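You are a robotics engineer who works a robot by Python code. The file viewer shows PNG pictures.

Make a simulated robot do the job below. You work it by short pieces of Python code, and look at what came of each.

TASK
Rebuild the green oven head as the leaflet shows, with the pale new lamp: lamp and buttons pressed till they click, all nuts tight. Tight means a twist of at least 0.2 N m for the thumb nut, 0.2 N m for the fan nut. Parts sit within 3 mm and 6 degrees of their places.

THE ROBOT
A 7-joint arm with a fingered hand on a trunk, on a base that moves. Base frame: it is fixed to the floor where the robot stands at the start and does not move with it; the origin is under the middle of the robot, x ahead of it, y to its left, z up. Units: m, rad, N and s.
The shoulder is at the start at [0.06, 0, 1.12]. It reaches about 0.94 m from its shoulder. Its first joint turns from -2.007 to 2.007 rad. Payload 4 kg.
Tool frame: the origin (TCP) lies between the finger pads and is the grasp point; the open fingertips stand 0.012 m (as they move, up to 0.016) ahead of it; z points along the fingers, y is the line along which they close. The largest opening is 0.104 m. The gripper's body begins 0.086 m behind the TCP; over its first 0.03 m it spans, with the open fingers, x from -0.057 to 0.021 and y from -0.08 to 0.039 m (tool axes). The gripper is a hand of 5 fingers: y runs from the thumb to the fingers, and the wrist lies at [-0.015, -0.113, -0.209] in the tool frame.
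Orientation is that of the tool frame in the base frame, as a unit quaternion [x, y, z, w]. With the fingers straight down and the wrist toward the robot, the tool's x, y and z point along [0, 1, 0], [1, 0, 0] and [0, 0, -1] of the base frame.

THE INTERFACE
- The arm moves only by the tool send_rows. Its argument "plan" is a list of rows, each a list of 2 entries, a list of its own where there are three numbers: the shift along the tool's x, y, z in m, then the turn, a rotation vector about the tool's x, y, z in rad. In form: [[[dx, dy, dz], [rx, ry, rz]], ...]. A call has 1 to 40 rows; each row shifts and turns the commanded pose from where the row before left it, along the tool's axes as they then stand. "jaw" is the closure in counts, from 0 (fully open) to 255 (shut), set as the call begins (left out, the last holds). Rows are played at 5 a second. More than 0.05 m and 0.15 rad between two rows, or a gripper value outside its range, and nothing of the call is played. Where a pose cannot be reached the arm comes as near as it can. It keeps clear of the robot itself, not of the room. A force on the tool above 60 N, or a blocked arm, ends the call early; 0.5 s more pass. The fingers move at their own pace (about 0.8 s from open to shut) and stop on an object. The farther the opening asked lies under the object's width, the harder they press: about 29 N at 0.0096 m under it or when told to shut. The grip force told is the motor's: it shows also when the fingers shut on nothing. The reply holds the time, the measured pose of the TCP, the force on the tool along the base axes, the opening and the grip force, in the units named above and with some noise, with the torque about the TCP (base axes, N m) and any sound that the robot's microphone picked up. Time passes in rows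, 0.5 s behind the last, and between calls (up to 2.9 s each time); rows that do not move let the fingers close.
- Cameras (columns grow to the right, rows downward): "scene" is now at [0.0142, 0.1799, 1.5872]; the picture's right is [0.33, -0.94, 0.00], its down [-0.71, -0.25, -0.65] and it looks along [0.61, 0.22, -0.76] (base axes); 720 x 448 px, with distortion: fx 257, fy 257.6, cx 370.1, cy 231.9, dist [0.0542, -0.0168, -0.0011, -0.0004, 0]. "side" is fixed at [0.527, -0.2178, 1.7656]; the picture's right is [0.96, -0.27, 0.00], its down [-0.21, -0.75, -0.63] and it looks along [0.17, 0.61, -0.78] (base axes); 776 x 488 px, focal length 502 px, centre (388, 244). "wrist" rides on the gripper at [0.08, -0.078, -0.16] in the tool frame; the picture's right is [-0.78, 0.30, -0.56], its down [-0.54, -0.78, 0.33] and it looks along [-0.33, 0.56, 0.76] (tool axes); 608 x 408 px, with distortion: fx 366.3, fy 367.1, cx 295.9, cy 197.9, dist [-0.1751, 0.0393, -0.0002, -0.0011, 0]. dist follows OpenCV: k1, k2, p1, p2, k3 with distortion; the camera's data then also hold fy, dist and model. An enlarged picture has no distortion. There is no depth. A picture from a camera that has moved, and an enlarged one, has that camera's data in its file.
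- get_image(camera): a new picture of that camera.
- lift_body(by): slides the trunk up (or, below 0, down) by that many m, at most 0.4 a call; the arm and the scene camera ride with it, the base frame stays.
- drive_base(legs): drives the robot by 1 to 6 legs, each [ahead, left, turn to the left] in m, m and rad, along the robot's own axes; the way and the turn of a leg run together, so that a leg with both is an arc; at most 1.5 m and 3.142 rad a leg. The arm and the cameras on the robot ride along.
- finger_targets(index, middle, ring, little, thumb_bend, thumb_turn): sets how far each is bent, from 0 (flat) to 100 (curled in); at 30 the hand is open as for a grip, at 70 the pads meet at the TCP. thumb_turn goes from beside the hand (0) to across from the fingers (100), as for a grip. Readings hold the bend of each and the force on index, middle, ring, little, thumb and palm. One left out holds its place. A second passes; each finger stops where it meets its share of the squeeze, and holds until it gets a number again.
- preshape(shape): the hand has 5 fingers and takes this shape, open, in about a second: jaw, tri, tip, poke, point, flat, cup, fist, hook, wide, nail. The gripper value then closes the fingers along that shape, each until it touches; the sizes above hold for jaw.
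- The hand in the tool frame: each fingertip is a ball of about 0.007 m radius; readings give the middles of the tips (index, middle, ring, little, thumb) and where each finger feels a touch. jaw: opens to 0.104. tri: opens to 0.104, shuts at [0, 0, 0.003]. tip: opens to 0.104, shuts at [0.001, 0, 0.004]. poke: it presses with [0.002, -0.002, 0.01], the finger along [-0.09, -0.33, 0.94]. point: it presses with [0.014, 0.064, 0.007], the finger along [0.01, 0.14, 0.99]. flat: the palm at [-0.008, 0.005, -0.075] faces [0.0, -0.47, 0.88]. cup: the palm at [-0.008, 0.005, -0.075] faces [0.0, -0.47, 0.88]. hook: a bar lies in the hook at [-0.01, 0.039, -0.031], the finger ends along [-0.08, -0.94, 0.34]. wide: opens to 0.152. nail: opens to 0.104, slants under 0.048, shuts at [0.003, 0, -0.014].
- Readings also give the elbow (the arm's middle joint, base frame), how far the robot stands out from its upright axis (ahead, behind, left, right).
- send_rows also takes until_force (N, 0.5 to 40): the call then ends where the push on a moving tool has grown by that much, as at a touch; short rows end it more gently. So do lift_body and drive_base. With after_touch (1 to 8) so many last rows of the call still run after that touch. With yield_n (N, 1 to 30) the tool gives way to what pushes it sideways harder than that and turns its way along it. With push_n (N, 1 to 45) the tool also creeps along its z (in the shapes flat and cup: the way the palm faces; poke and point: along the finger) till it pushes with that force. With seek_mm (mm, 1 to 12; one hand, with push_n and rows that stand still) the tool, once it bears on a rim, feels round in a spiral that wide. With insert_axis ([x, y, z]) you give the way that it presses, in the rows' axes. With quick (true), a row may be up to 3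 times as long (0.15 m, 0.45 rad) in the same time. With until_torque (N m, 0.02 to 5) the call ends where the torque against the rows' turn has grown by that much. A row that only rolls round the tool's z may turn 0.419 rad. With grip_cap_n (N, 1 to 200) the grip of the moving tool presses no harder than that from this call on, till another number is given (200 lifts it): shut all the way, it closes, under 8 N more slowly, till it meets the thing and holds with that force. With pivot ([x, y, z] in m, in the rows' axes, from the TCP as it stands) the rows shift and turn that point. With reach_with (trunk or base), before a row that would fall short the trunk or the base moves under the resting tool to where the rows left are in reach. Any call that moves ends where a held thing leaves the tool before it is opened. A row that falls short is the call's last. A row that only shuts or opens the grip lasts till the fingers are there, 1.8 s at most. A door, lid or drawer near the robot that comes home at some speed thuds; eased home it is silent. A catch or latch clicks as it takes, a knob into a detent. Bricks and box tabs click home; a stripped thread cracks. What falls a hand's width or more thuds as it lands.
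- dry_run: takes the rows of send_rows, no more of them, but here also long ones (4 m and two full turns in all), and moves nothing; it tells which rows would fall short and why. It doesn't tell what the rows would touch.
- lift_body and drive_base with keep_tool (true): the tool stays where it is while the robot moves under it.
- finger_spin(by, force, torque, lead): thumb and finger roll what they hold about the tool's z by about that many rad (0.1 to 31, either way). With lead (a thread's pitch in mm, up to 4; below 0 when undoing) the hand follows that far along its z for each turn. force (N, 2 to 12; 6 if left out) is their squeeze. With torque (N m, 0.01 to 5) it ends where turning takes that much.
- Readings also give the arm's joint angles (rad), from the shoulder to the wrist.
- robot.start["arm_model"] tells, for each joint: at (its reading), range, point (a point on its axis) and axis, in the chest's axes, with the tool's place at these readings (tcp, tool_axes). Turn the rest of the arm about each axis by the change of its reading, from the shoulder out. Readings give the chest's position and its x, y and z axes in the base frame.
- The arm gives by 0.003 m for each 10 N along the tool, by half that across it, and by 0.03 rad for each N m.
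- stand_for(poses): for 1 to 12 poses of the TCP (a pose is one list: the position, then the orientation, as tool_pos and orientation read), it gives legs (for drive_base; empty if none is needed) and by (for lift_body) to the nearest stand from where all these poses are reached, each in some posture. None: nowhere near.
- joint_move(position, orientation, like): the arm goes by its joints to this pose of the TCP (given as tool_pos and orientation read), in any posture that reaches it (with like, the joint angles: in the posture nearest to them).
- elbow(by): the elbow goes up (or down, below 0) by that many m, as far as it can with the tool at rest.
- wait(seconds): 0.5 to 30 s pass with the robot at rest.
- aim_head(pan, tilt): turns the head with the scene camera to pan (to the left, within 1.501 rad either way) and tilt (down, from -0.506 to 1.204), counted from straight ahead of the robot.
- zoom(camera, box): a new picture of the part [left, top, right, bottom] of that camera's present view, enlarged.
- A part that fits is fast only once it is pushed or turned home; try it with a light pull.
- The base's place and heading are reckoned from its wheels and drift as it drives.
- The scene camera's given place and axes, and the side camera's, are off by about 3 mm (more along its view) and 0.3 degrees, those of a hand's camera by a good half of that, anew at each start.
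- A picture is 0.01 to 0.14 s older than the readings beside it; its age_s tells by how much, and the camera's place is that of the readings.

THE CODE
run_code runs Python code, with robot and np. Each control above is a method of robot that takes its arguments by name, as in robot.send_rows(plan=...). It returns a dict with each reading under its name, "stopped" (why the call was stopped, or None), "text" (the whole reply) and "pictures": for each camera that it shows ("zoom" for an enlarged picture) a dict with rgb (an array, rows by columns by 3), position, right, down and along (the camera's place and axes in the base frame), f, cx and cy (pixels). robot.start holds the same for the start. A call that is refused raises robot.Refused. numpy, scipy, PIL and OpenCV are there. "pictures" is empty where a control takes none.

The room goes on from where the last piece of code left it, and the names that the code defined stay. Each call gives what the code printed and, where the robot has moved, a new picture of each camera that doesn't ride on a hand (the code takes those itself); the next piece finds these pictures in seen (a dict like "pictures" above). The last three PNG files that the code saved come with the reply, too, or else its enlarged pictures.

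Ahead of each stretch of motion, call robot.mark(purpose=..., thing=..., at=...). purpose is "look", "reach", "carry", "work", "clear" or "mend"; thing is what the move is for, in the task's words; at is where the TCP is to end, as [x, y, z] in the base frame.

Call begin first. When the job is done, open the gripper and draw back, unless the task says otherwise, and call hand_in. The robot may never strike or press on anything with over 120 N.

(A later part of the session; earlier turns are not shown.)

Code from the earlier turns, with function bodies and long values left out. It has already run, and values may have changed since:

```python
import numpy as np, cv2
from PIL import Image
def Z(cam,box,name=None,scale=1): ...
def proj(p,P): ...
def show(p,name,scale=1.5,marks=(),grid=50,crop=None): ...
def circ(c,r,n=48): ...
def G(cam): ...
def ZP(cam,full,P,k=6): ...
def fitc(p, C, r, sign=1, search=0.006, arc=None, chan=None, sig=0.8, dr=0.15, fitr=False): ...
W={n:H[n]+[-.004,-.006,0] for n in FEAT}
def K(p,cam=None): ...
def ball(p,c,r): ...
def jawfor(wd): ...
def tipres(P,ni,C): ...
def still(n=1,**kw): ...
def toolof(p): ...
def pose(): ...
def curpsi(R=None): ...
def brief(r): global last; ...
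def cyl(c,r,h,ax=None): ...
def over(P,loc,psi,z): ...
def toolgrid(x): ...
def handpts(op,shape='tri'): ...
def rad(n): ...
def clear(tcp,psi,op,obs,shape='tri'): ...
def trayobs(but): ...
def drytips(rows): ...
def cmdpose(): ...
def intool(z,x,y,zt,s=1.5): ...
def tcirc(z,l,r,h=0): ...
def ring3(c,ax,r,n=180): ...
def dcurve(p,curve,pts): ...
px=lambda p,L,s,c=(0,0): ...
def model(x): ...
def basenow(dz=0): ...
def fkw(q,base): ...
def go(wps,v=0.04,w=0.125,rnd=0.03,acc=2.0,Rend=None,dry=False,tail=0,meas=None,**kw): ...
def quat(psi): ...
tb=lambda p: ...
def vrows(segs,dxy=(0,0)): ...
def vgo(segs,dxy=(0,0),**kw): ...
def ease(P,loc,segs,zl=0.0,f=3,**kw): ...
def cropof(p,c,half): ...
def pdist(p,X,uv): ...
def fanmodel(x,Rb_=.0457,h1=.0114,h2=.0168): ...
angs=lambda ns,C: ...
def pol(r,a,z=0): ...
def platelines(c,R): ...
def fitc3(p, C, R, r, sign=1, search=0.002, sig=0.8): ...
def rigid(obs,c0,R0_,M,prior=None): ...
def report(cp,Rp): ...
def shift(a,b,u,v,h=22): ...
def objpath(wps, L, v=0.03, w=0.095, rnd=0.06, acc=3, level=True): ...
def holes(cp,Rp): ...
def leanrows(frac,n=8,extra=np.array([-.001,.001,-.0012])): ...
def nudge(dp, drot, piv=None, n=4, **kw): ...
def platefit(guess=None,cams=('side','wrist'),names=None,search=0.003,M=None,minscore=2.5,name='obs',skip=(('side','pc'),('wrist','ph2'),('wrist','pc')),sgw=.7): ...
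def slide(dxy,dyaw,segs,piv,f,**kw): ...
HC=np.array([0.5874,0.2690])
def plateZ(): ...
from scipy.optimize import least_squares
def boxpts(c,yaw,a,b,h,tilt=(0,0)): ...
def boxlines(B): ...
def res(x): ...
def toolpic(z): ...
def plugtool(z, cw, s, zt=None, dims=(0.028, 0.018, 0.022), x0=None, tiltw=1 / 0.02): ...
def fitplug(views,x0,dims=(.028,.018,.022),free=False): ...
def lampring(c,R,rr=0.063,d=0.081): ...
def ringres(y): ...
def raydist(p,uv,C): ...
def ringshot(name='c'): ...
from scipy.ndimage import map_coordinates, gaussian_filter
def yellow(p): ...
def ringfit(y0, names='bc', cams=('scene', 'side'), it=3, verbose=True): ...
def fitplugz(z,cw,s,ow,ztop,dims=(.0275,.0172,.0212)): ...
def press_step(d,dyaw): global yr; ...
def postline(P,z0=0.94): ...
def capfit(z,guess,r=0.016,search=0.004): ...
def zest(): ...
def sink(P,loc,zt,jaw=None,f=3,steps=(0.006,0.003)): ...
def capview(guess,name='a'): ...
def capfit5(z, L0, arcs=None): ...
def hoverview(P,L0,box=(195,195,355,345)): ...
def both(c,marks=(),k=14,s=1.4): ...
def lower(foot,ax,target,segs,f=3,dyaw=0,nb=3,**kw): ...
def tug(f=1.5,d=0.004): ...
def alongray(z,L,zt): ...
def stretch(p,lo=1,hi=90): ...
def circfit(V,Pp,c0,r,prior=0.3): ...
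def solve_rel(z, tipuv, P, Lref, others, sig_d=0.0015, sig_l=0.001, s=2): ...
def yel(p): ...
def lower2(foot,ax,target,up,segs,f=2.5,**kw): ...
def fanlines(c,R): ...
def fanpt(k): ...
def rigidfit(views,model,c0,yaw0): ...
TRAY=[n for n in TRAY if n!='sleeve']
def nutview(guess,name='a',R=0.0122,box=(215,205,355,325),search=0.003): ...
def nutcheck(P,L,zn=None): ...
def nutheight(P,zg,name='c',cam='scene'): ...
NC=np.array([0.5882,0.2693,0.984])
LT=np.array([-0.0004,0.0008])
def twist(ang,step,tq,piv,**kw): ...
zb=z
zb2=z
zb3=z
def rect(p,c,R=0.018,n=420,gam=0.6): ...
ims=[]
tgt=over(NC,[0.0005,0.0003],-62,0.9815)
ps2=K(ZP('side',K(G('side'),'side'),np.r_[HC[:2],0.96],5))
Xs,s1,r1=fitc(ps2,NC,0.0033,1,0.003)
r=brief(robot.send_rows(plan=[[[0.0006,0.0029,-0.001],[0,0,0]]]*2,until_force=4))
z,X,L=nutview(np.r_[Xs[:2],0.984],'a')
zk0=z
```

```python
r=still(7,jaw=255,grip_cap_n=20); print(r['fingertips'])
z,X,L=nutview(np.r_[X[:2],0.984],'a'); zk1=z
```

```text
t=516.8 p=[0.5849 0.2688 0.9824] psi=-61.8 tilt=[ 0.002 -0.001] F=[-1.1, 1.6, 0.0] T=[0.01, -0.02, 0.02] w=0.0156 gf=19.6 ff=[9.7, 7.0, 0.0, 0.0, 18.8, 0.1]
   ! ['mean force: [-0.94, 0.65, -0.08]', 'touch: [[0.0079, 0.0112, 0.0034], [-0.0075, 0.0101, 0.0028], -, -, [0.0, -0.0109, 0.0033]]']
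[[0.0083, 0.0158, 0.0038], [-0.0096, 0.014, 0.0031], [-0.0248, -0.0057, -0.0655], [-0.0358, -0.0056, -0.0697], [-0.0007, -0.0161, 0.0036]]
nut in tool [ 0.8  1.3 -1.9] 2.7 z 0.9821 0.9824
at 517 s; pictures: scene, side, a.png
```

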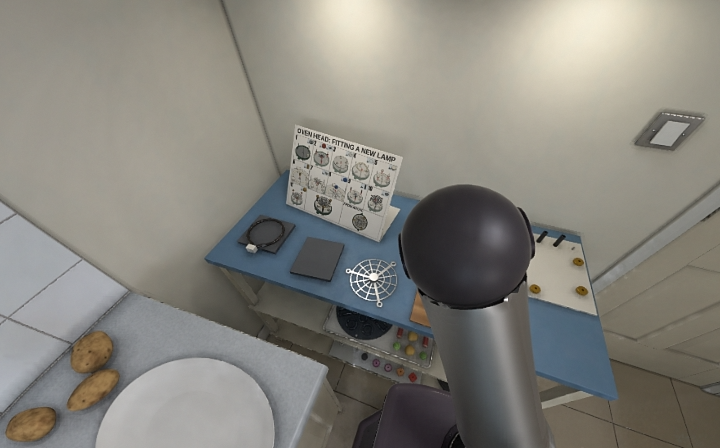

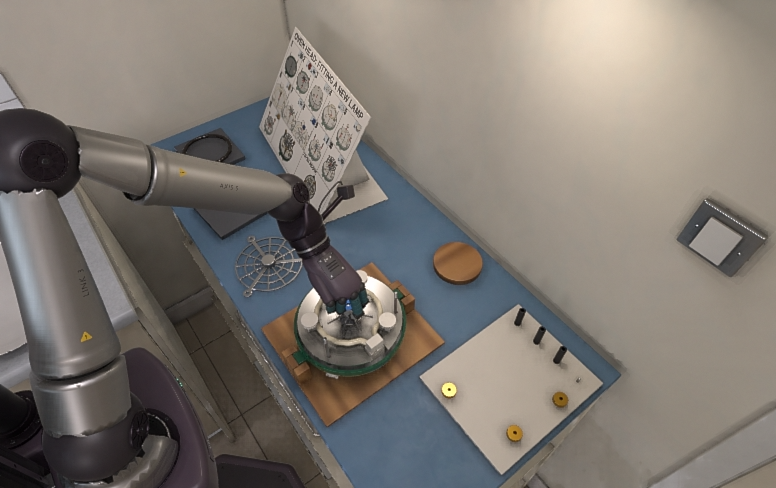

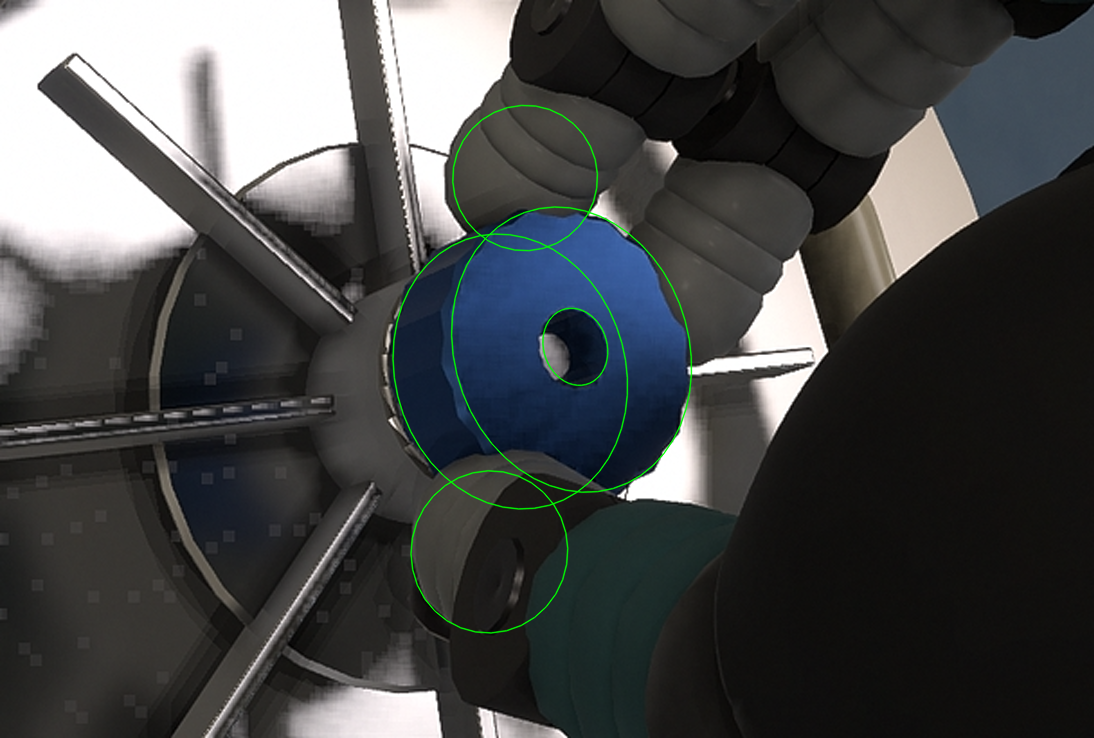

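```python
def phase(p,c,N=18,R=0.0123,col='blue'):
    # phase of the knurl's ridges from the outline of the top face
    im=p['rgb'].astype(float); 
    g=(im[...,2]-im[...,0])/(im.sum(2)+15) if col=='blue' else (im[...,0]-im[...,2])/(im.sum(2)+15)
    g=gaussian_filter(g,0.7); th=np.radians(np.arange(0,360,1.)); rs=np.arange(R-0.002,R+0.002,0.00005); out=np.full(360,np.nan)
    v=np.array(p['position'])[:2]-c[:2]; a0=np.arctan2(v[1],v[0])
    for i,t in enumerate(th):
        if np.cos(t-a0)>-0.15: continue
        uv=proj(p,np.stack([c[0]+rs*np.cos(t),c[1]+rs*np.sin(t),np.full(len(rs),c[2])],1)); s=map_coordinates(g,[uv[:,1],uv[:,0]],order=1); d=-np.gradient(s); j=d.argmax()
        if s[:8].mean()>0.12 and s[-8:].mean()<0.07: out[i]=rs[j]
    m=~np.isnan(out); t=th[m]; A=np.stack([np.ones_like(t),np.cos(t),np.sin(t),np.cos(N*t),np.sin(N*t)],1)
    sol=least_squares(lambda x:A@x-out[m]*1000,[12,0,0,0,0],loss='soft_l1',f_scale=0.1).x
    return round(float(np.degrees(np.arctan2(sol[4],sol[3]))/N),1),round(float(np.hypot(sol[3],sol[4])),2),int(m.sum())
for p in (zb,zb2,zb3,zk0,zk1):
    Xc,s_,_=fitc(p,NC,0.0033,1,0.003); print(phase(p,Xc))
r=twist(0.24,0.04,0.32,[0.0005,0.001,0])
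z,X,L=nutview(np.r_[X[:2],0.984],'a'); zk2=z; print(phase(z,X))
```

```text
(1.0, 0.19, 156)
(4.8, 0.14, 156)
(3.8, 0.1, 146)
(1.5, 0.18, 162)
(-0.8, 0.2, 163)
t=518.5 p=[0.5859 0.2687 0.9825] psi=-75.3 tilt=[-0.004 -0.001] F=[0.8, 2.2, -0.2] T=[-0.03, 0.0, 0.16] w=0.0144 gf=20.2 ff=[10.5, 8.9, 0.0, 0.0, 19.9, 0.0]
   ! ['touch: [[0.0071, 0.0101, 0.0045], [-0.0074, 0.0098, 0.0039], -, -, [-0.0022, -0.0121, 0.0017]]']
   turned 13.5 q [-0.93, 0.625, -0.723, 1.794, -0.227, 1.112, 2.061] [[0.0083, 0.0142, 0.004], [-0.0081, 0.0152, 0.0043], [-0.0241, -0.0034, -0.0647], [-0.0367, -0.0055, -0.0705], [-0.0038, -0.0161, 0.0015]]
nut in tool [ 0.1  0.5 -2. ] 2.9 z 0.982 0.9825
(0.1, 0.17, 163)
at 519 s; pictures: scene, side, a.png
```

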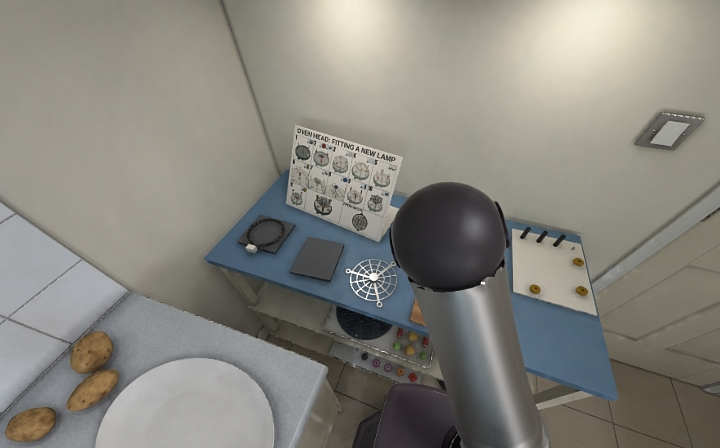

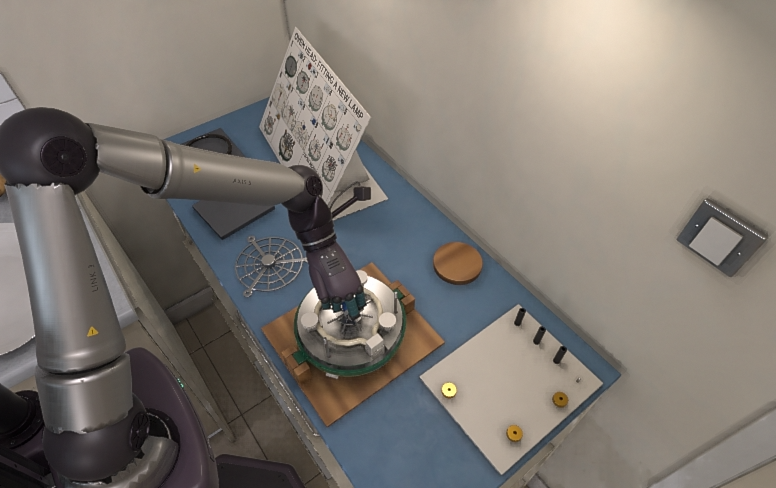

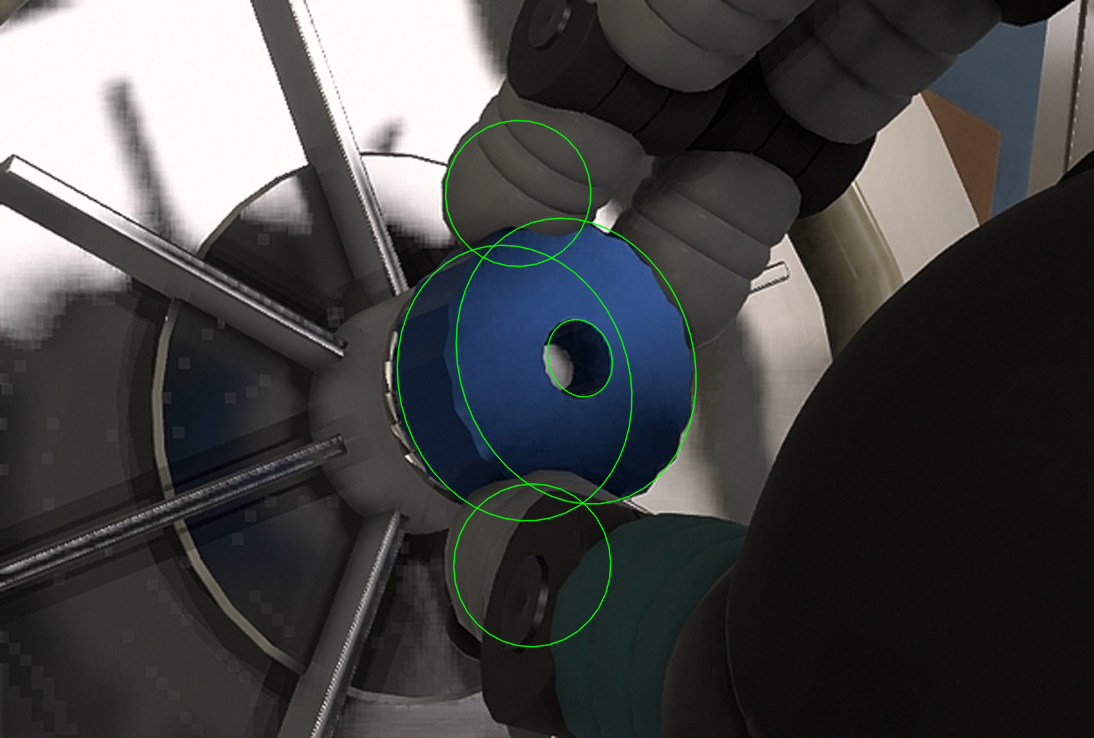

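```python
r=twist(0.2,0.04,0.17,[0.0,0.0005,0])
z,X,L=nutview(np.r_[X[:2],0.984],'a'); zk3=z; print(phase(z,X))
```

```text
t=520.0 p=[0.5855 0.2703 0.9814] psi=-86.9 tilt=[-0.002 -0.   ] F=[-3.2, 2.7, -0.2] T=[0.05, 0.01, 0.19] w=0.0143 gf=20.1 ff=[14.3, 6.2, 0.1, 0.0, 20.3, 0.0]
   ! ['touch: [[0.0072, 0.0105, 0.0044], [-0.0069, 0.0087, 0.003], -, -, [-0.002, -0.0115, 0.0026]]']
   turned 11.6 q [-0.894, 0.674, -0.73, 1.721, -0.131, 1.229, 2.147] [[0.0106, 0.0145, 0.0038], [-0.0098, 0.0125, 0.003], [-0.0241, -0.0034, -0.0647], [-0.0367, -0.0055, -0.0705], [-0.003, -0.0161, 0.0023]]
nut in tool [ 1.9  0.5 -2.2] 2.2 z 0.9818 0.9814
(-4.0, 0.11, 149)
at 520 s; pictures: scene, side, a.png
```

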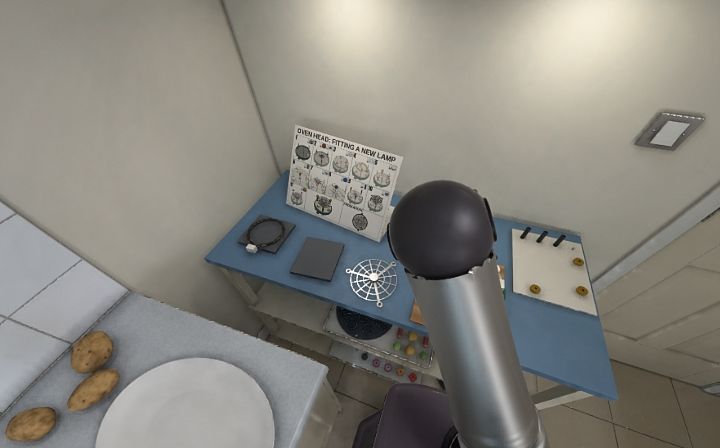

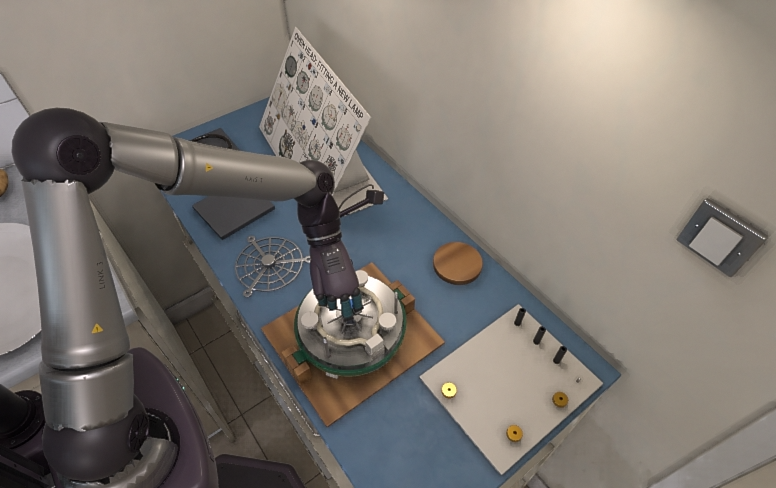

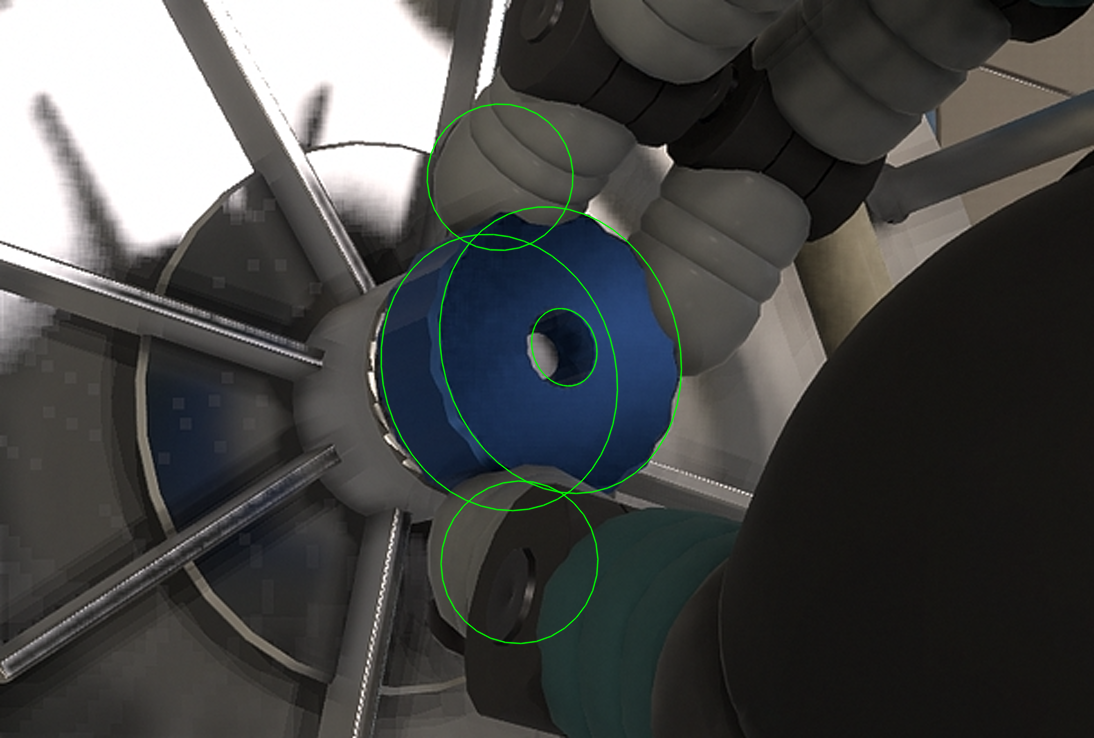

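```python
ims=[]
for p in (zk0,zk1,zk2,zk3):
    Xc,s_,_=fitc(p,np.r_[X[:2],0.984],0.0033,1,0.003); im=rect(p,Xc,R=0.016,n=520,gam=0.5).copy()
    for a in np.radians(np.arange(0,360,20)):
        cv2.line(im,(int(260+np.cos(a)*150),int(260-np.sin(a)*150)),(int(260+np.cos(a)*180),int(260-np.sin(a)*180)),(255,255,0),1)
    ims.append(im)
Image.fromarray(np.vstack([np.hstack(ims[:2]),np.hstack(ims[2:])])).save('b.png')
```

```text
at 520 s; pictures: b.png
```

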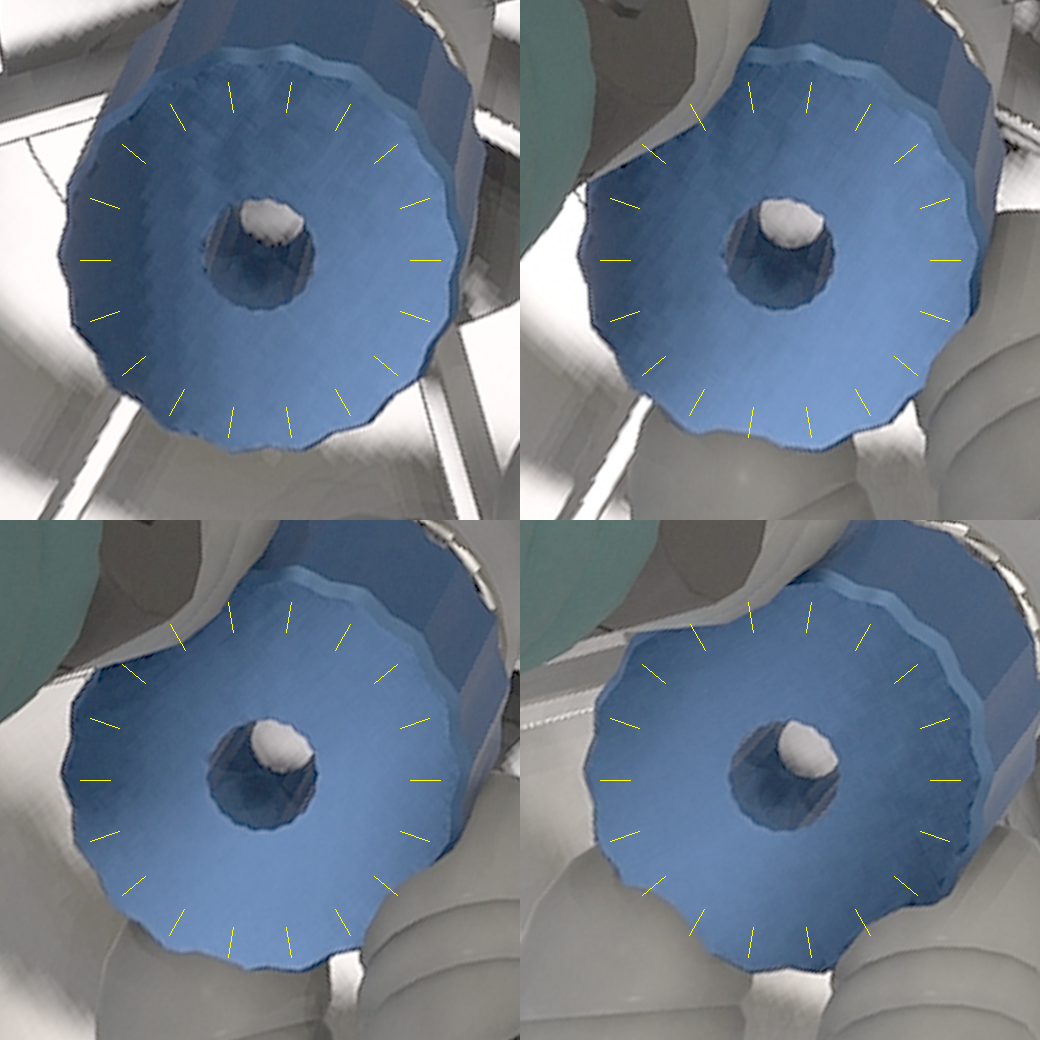

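```python
rows=[[[0.0004,0,0],[0,0,0.05]]]*2+[[[0,0,0],[0,0,0.05]]]*4
a0=curpsi(); r=brief(robot.send_rows(plan=rows,until_torque=0.12,pivot=[0.0005,0.0005,0],grip_cap_n=26)); print(a0-curpsi(),r['fingertips'])
z,X,L=nutview(np.r_[X[:2],0.984],'a'); zk4=z
def knurl(p,c,name='b'):
    Xc,s_,_=fitc(p,c,0.0033,1,0.003); im=rect(p,Xc,R=0.016,n=520,gam=0.5).copy()
    for a in np.radians(np.arange(0,360,20)):
        cv2.line(im,(int(260+np.cos(a)*150),int(260-np.sin(a)*150)),(int(260+np.cos(a)*180),int(260-np.sin(a)*180)),(255,255,0),1)
    if name: Image.fromarray(im).save(name+'.png')
    return im
knurl(z,X)
```

```text
t=521.6 p=[0.5889 0.27   0.9821] psi=-103.8 tilt=[-0.002  0.002] F=[1.3, 2.6, -0.4] T=[0.01, 0.01, 0.18] w=0.0133 gf=25.6 ff=[14.7, 13.1, 0.0, 0.0, 25.3, 0.0]
   ! ['touch: [[0.0071, 0.01, 0.0032], [-0.0072, 0.0113, 0.0033], -, -, [0.0003, -0.0112, 0.0032]]']
16.87431723104713 [[0.0101, 0.0125, 0.0025], [-0.0095, 0.0141, 0.0032], [-0.0241, -0.0034, -0.0647], [-0.0367, -0.0055, -0.0705], [-0.0009, -0.0147, 0.0026]]
nut in tool [ 0.1  0.3 -2. ] 0.7 z 0.982 0.9821
at 522 s; pictures: scene, side, a.png, b.png
```

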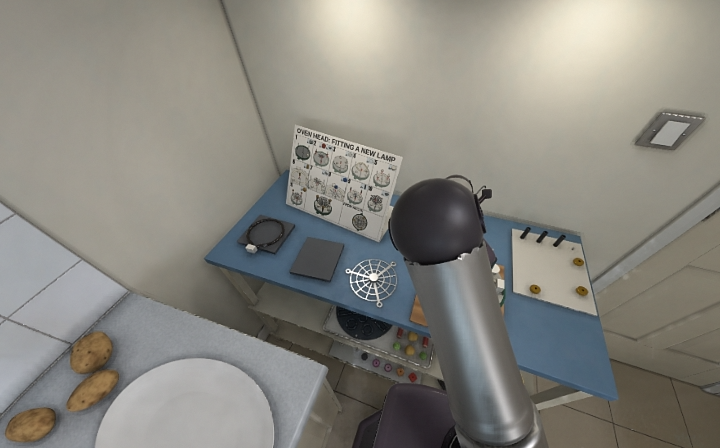

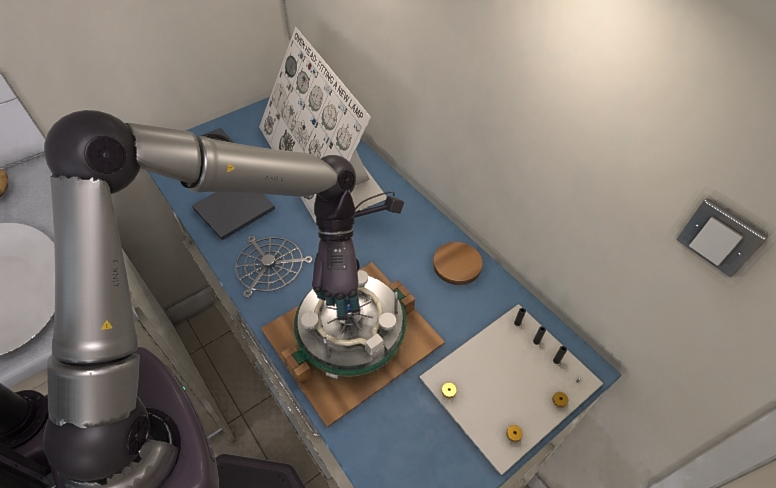

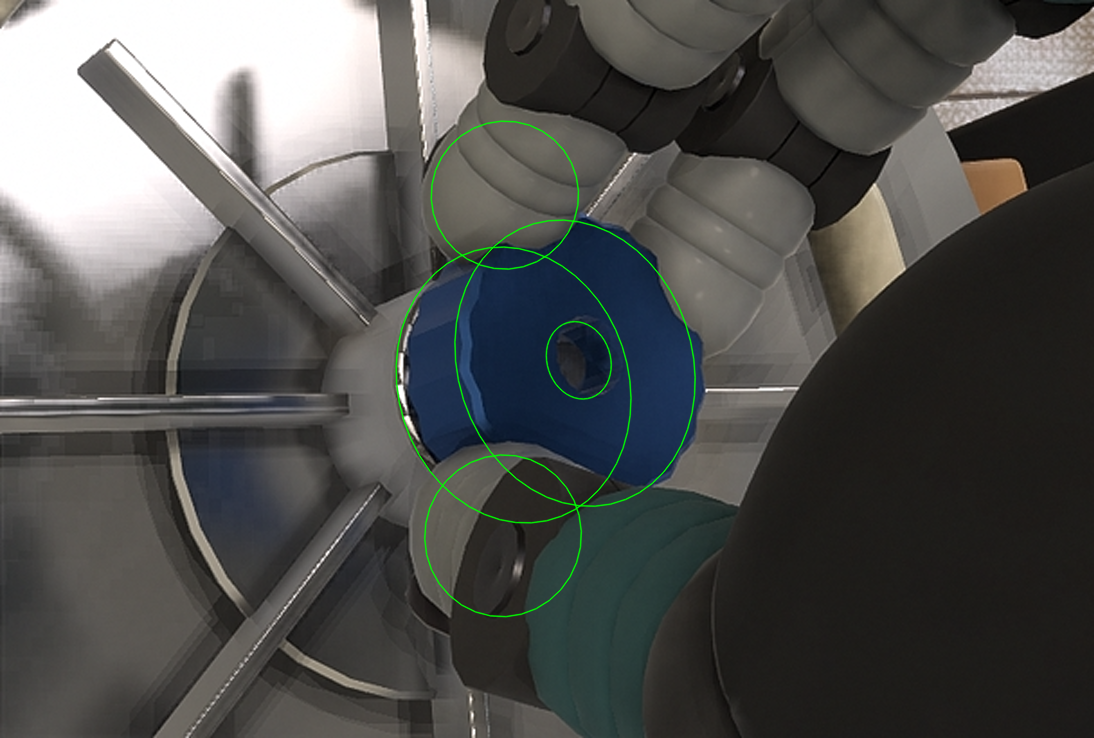

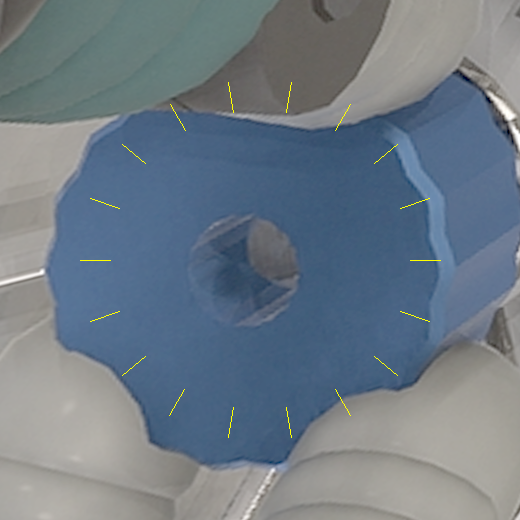

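```python
for i in range(3):
    r=still(1); print(r['fingertips'])
```

```text
t=521.9 p=[0.5889 0.27   0.9821] psi=-103.9 tilt=[-0.002  0.   ] F=[2.7, 2.8, -1.2] T=[0.0, 0.05, 0.2] w=0.0132 gf=25.6 ff=[14.8, 12.9, 0.0, 0.0, 25.2, 0.0]
   ! ['mean force: [2.18, 3.04, -0.14]', 'touch: [[0.0072, 0.0111, 0.003], [-0.0066, 0.011, 0.0031], -, -, [-0.0002, -0.0107, 0.0026]]']
[[0.0101, 0.0125, 0.0025], [-0.0095, 0.0141, 0.0032], [-0.0241, -0.0034, -0.0647], [-0.0367, -0.0055, -0.0705], [-0.0009, -0.0147, 0.0026]]
t=522.2 p=[0.5889 0.27   0.9821] psi=-103.9 tilt=[-0.002  0.   ] F=[1.9, 2.6, -1.1] T=[-0.01, 0.01, 0.22] w=0.0132 gf=26.4 ff=[14.9, 13.0, 0.0, 0.0, 25.2, 0.0]
   ! ['mean force: [1.86, 2.79, 0.08]', 'touch: [[0.0063, 0.0103, 0.0024], [-0.0067, 0.0104, 0.003], -, -, [0.0002, -0.0112, 0.0031]]']
[[0.0101, 0.0125, 0.0025], [-0.0095, 0.0141, 0.0032], [-0.0241, -0.0034, -0.0647], [-0.0367, -0.0055, -0.0705], [-0.0009, -0.0147, 0.0026]]
t=522.5 p=[0.5889 0.27   0.9821] psi=-103.9 tilt=[-0.002  0.   ] F=[3.1, 2.3, 0.2] T=[0.01, 0.02, 0.17] w=0.0132 gf=25.5 ff=[14.9, 13.0, 0.0, 0.1, 25.2, 0.0]
   ! ['mean force: [3.02, 3.05, 0.1]', 'touch: [[0.0074, 0.0099, 0.0028], [-0.0069, 0.0113, 0.0027], -, -, [-0.0004, -0.0116, 0.003]]']
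[[0.0101, 0.0125, 0.0025], [-0.0095, 0.0141, 0.0032], [-0.0241, -0.0034, -0.0647], [-0.0367, -0.0055, -0.0705], [-0.0009, -0.0147, 0.0026]]
at 523 s; pictures: scene, side
```

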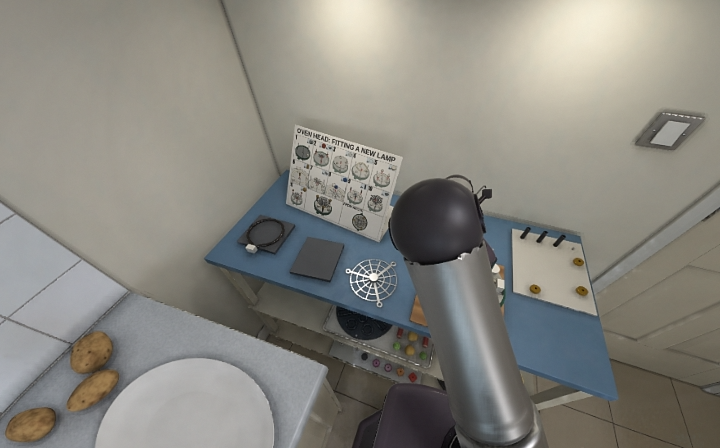

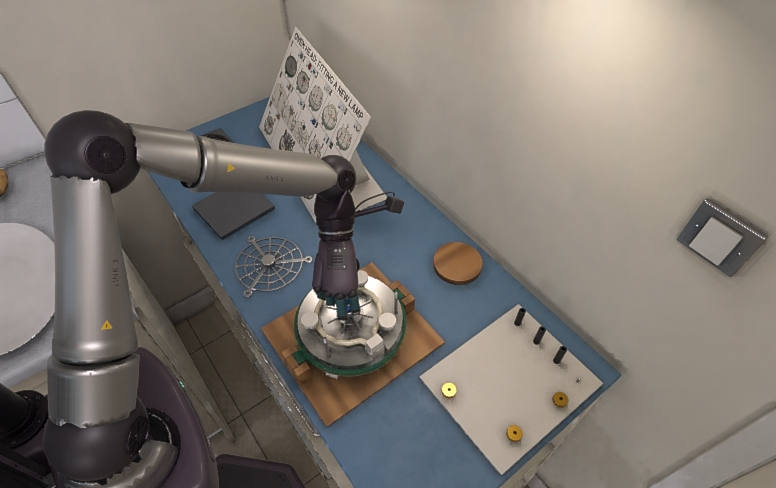

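```python
ims=[knurl(zk4,X,None)]
for i in range(2):
    r=twist(0.11,0.055,0.13,[0.0,0.0005,0]); r=still(1)
    z,X,L=nutview(np.r_[X[:2],0.984],'a'); ims.append(knurl(z,X,None))
Image.fromarray(np.hstack(ims)).save('b.png')
```

```text
t=523.4 p=[0.5893 0.2696 0.9822] psi=-110.0 tilt=[-0.006  0.001] F=[5.1, 2.7, 0.1] T=[0.01, 0.03, 0.24] w=0.0126 gf=26.0 ff=[17.3, 14.6, 0.0, 0.1, 26.3, 0.0]
   ! ['touch: [[0.0072, 0.0088, 0.0031], [-0.0067, 0.0107, 0.004], -, -, [-0.0012, -0.0114, 0.002]]']
   turned 6.1 q [-0.805, 0.77, -0.75, 1.576, 0.056, 1.45, 2.344] [[0.0116, 0.0112, 0.0025], [-0.0089, 0.0149, 0.0033], [-0.0241, -0.0034, -0.0647], [-0.0367, -0.0055, -0.0705], [-0.0021, -0.0149, 0.0026]]
t=524.2 p=[0.5877 0.2679 0.9824] psi=-110.0 tilt=[-0.006  0.003] F=[6.0, 0.8, 0.1] T=[0.0, 0.0, 0.28] w=0.0131 gf=25.6 ff=[27.1, 17.3, 0.0, 0.1, 27.1, 0.1]
   ! ['mean force: [5.05, 1.37, 0.02]', 'touch: [[0.0057, 0.0111, 0.0032], [-0.0065, 0.0114, 0.0045], -, -, [-0.001, -0.0123, 0.0031]]']
nut in tool [-0.9 -0.7 -2. ] 0.8 z 0.982 0.9824
t=525.1 p=[0.5871 0.2707 0.9819] psi=-116.5 tilt=[-0.002  0.   ] F=[-1.2, 0.3, 1.4] T=[0.0, -0.02, 0.27] w=0.0139 gf=25.8 ff=[16.0, 12.5, 0.0, 0.0, 28.1, 0.1]
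   ! ['touch: [[0.0049, 0.0112, 0.003], [-0.0062, 0.0101, 0.0026], -, -, [-0.0004, -0.0114, 0.0029]]']
   turned 6.5 q [-0.78, 0.789, -0.757, 1.548, 0.108, 1.501, 2.405] [[0.0067, 0.0137, 0.0029], [-0.0071, 0.0139, 0.003], [-0.0241, -0.0034, -0.0647], [-0.0367, -0.0055, -0.0705], [-0.001, -0.0163, 0.0029]]
t=525.3 p=[0.5872 0.2707 0.9819] psi=-116.5 tilt=[-0.002  0.   ] F=[-0.8, 0.5, 2.3] T=[-0.05, 0.03, 0.24] w=0.0139 gf=26.0 ff=[15.9, 12.5, 0.0, 0.0, 28.1, 0.0]
   ! ['mean force: [-1.24, 0.52, 1.45]', 'touch: [[0.0051, 0.0108, 0.0026], [-0.0076, 0.01, 0.0036], -, -, [-0.0004, -0.0116, 0.0026]]']
nut in tool [ 1.  -0.8 -1.7] 0.7 z 0.9823 0.9819
at 525 s; pictures: scene, side, a.png, b.png
```

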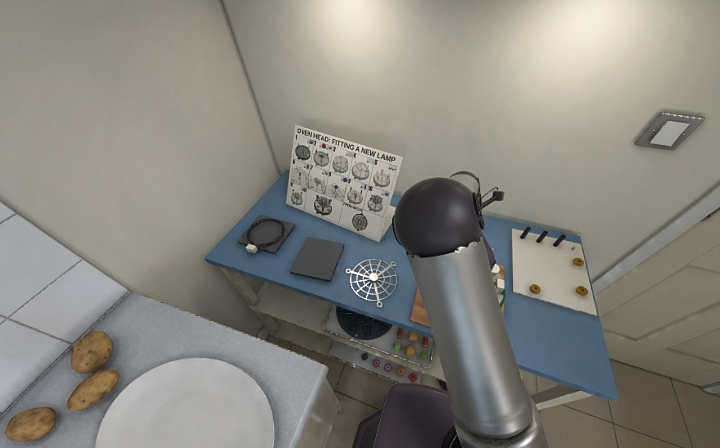

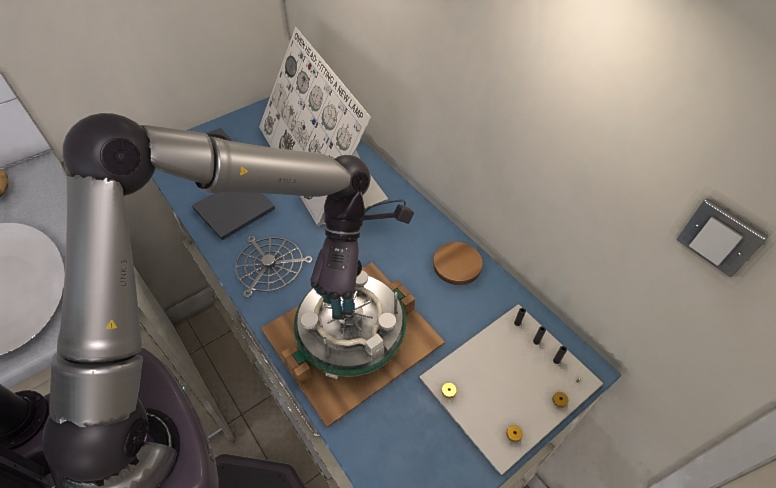

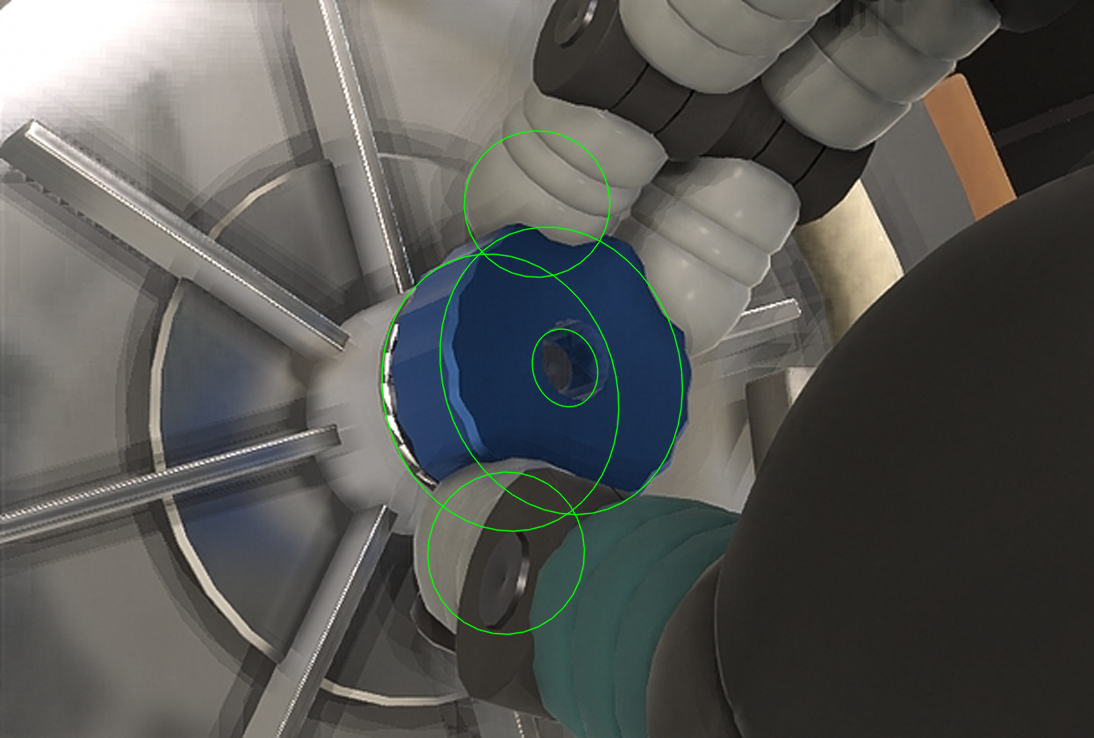

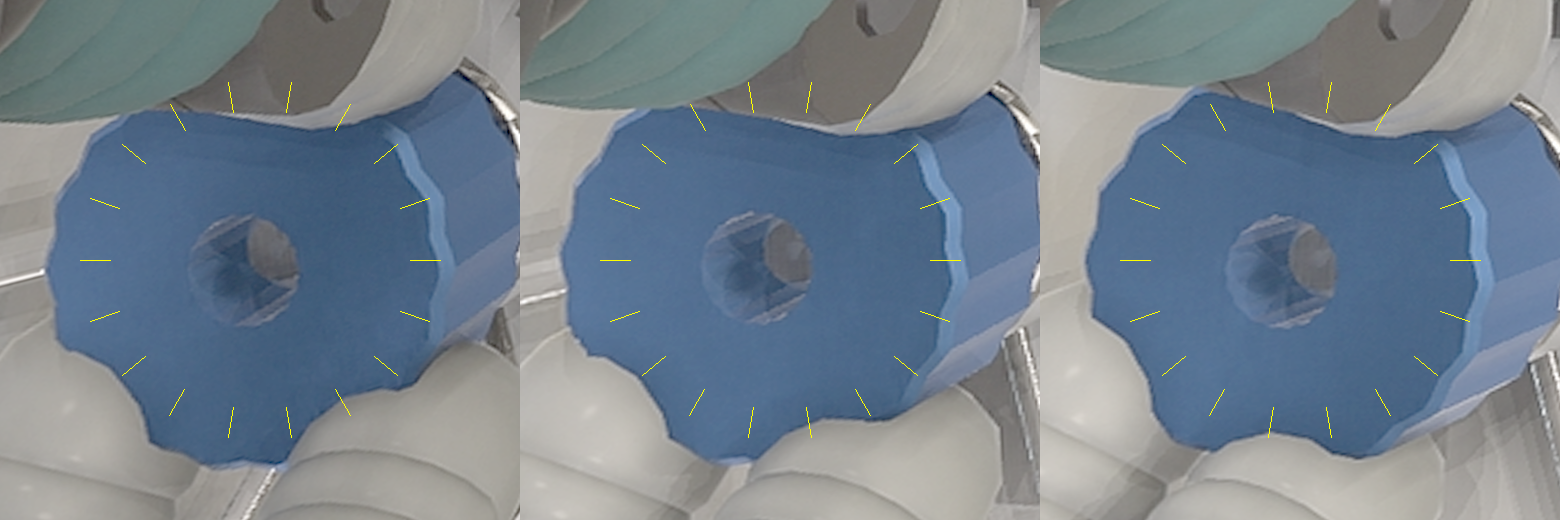

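```python
TRAY=[n for n in TRAY if n!='blue']; print(TRAY)
fs=K(G('side'),'side'); fc=K(G('scene'),'scene')
pt=K(ZP('side',fs,W['t2']-[0,0,0.02],7)); show(pt,'a',1.5,grid=0,marks=[circ(W[n],0.0065) for n in('t1','t2','t3')]+[circ(W[n]-[0,0,0.051],0.0065) for n in('t1','t2','t3')])
pc_=K(ZP('scene',fc,W['t2']-[0,0,0.02],9)); show(pc_,'b',1.5,grid=0,marks=[circ(W[n],0.0065) for n in('t1','t2','t3')]+[circ(W[n]-[0,0,0.051],0.0065) for n in('t1','t2','t3')])
for n in ('t1','t2','t3'):
    for psi in (-65,-50,-35,-20,0,20):
        print(n,psi,clear([*W[n][:2],0.914],psi,0.036,trayobs(n)))
for psi in (-60,-45,-30):
    t=over(W['t1'],LT,psi,0.95)
    try: go([[0.587,0.27,1.055,-110],[0.74,0.24,1.055,(psi-110)/2+15],[t[0],t[1],1.0,psi],t],dry=True,meas=False)
    except Exception as e: print(e)
```

```text
['t1', 't2', 't3', 'n1', 'n2', 'n3', 'pin']
t1 -65 [(3.4, 't2'), (47.1, 't3')]
t1 -50 [(1.9, 't2'), (46.8, 't3')]
t1 -35 [(6.8, 't2'), (51.4, 't3')]
t1 -20 [(15.0, 't2'), (56.7, 't3')]
t1 0 [(22.1, 't2'), (53.4, 't3')]
t1 20 [(26.7, 't2'), (55.3, 't3')]
t2 -65 [(2.9, 't1'), (3.4, 't3')]
t2 -50 [(1.9, 't3'), (7.0, 't1')]
t2 -35 [(6.8, 't3'), (14.3, 't1')]
t2 -20 [(15.0, 't3'), (22.8, 't1')]
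t2 0 [(22.1, 't3'), (33.8, 't1')]
t2 20 [(26.7, 't3'), (37.6, 't1')]
t3 -65 [(2.9, 't2'), (29.5, 'pin')]
t3 -50 [(7.0, 't2'), (28.2, 'pin')]
t3 -35 [(14.3, 't2'), (29.3, 'pin')]
t3 -20 [(22.8, 't2'), (32.4, 'pin')]
t3 0 [(33.8, 't2'), (39.0, 'pin')]
t3 20 [(37.6, 't2'), (46.7, 'pin')]
15 every row is in reach
fingertips at the last pose, as now bent (base frame): [[0.933, 0.193, 0.947], [0.92, 0.186, 0.947], [0.896, 0.193, 1.015], [0.885, 0.188, 1.02], [0.91, 0.215, 0.947]]
16 every row is in reach
fingertips at the last pose, as now bent (base frame): [[0.934, 0.197, 0.947], [0.923, 0.187, 0.947], [0.899, 0.187, 1.015], [0.89, 0.179, 1.02], [0.907, 0.212, 0.947]]
17 every row is in reach
fingertips at the last pose, as now bent (base frame): [[0.935, 0.201, 0.947], [0.927, 0.188, 0.947], [0.903, 0.182, 1.015], [0.896, 0.172, 1.02], [0.904, 0.208, 0.947]]
at 525 s; pictures: scene, side, a.png, b.png
```

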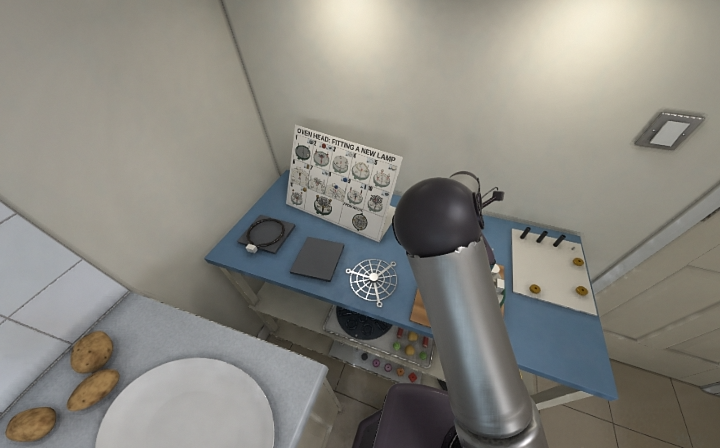

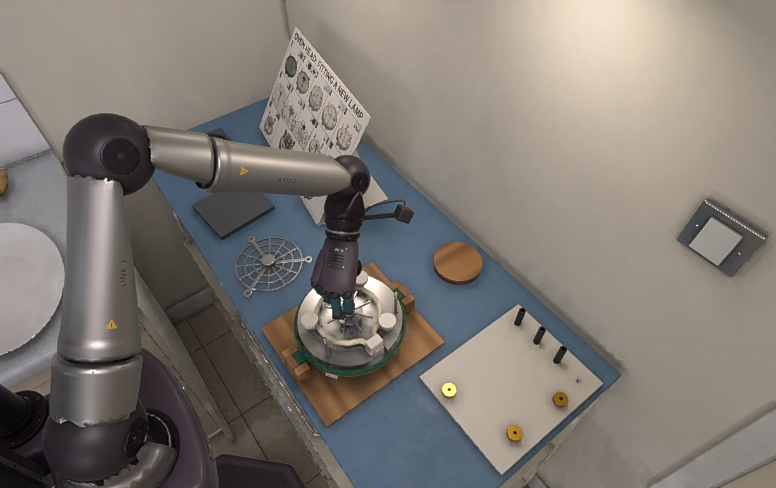

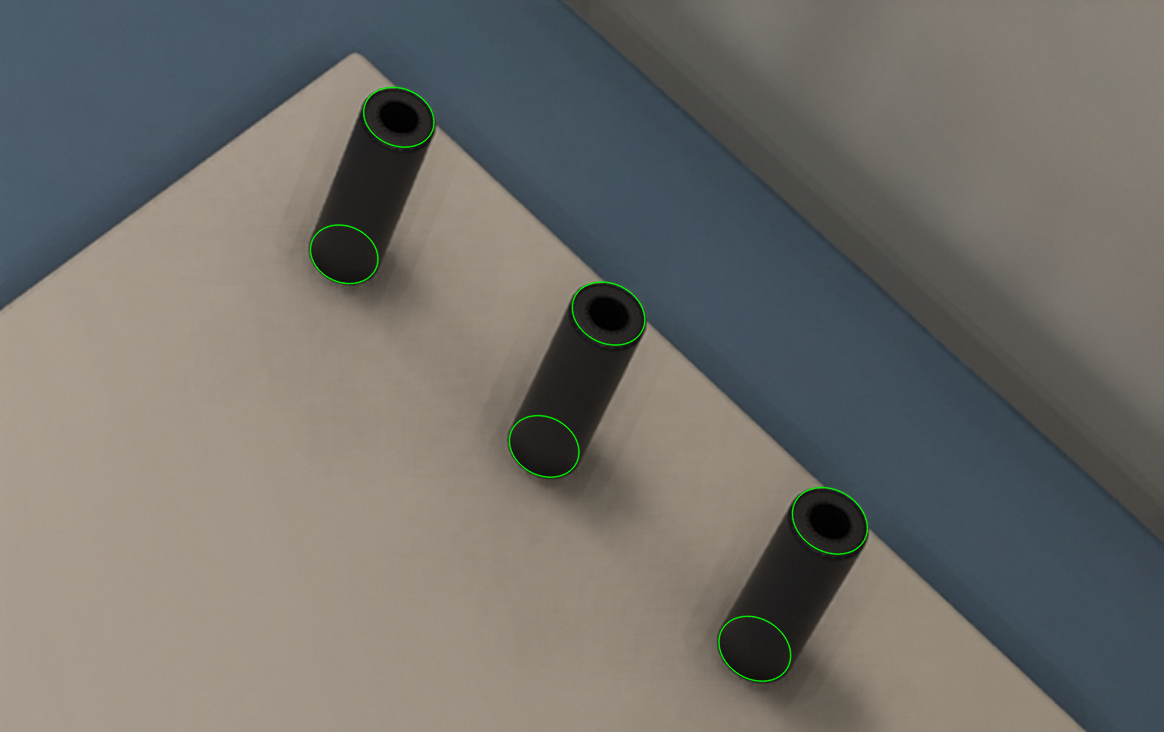

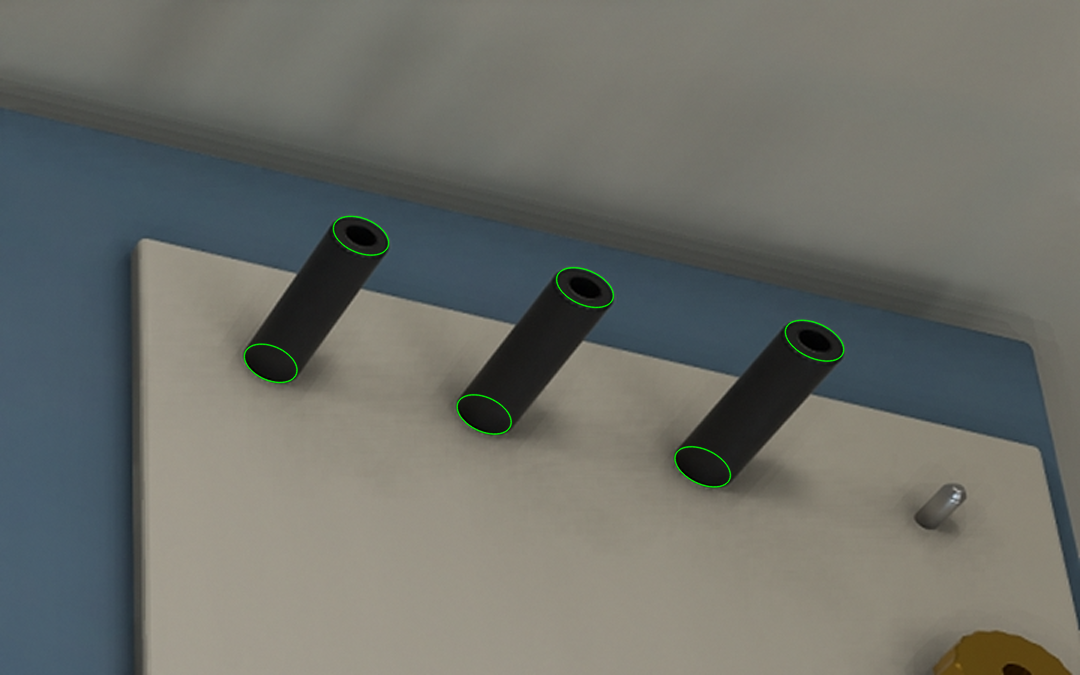

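```python
LU=np.array([-0.0002,0.0005])
robot.mark(purpose='clear',thing='fan nut',at=[0.587,0.27,1.05])
r=still(1,jaw=jawfor(0.038),grip_cap_n=8)
t=over(W['t3'],LU,-25,0.945)
robot.mark(purpose='reach',thing='black tube',at=over(W['t3'],LU,-25,0.914)[:3])
p0=cmdpose()[0]
r=go([[p0[0],p0[1],1.055,-112],[0.76,0.19,1.055,-65],[t[0],t[1],1.0,-25],t],meas=False,until_force=None) if False else go([[p0[0],p0[1],1.055,-112],[0.76,0.19,1.055,-65],[t[0],t[1],1.0,-25],t],meas=False)
def tubeview(P,name='a',box=(200,170,360,340),search=0.004):
    z=K(Z('wrist',box),'wrist'); tp,Rt=toolof(z); X,s_,rr=fitc(z,P,0.0036,1,search); print('top in tool',(Rt.T@(X-tp)*1000).round(1),round(s_,1),'off',((X-P)*1000).round(1),'z',tp[2].round(4),last['tool_pos'][2])
    show(z,name,1.7,grid=0,marks=[circ(X,0.0036),circ(X,0.0065),circ(X-[0,0,0.0515],0.0065)]+[ball(z,tp+Rt@np.array(t),.0065) for t in np.array(last['fingertips'])[[0,1,4]]]); return z,X,Rt.T@(X-tp)
z,X,L=tubeview(W['t3'])
ps=K(ZP('side',K(G('side'),'side'),np.r_[HC[:2],0.96],4)); show(ps,'b',1.4,grid=0,marks=[W['postF'],W['postN'],W['postL']])
```

```text
t=526.8 p=[0.587  0.2692 0.9822] psi=-116.8 tilt=[-0.003  0.005] F=[0.1, -0.4, -0.7] T=[0.01, 0.01, 0.0] w=0.0386 gf=0.0 ff=[0.0, 0.0, 0.0, 0.0, 0.0, 0.0]
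   ! ['mean force: [-0.87, 0.0, 0.62]']
t=531.3 p=[0.9568 0.1044 0.9457] psi=-25.1 tilt=[ 0.003 -0.001] F=[0.5, -0.4, 0.3] T=[0.0, -0.04, 0.0] w=0.0386 gf=0.0 ff=[0.1, 0.0, 0.0, 0.0, 0.1, 0.1]
   q [0.141, 1.066, -0.298, 0.93, -0.129, 0.613, 0.665]
top in tool [ 0.4 -1.1 24.7] 3.3 off [ 0.2 -0.9  0. ] z 0.9451 0.9457
at 531 s; pictures: scene, side, a.png, b.png
```

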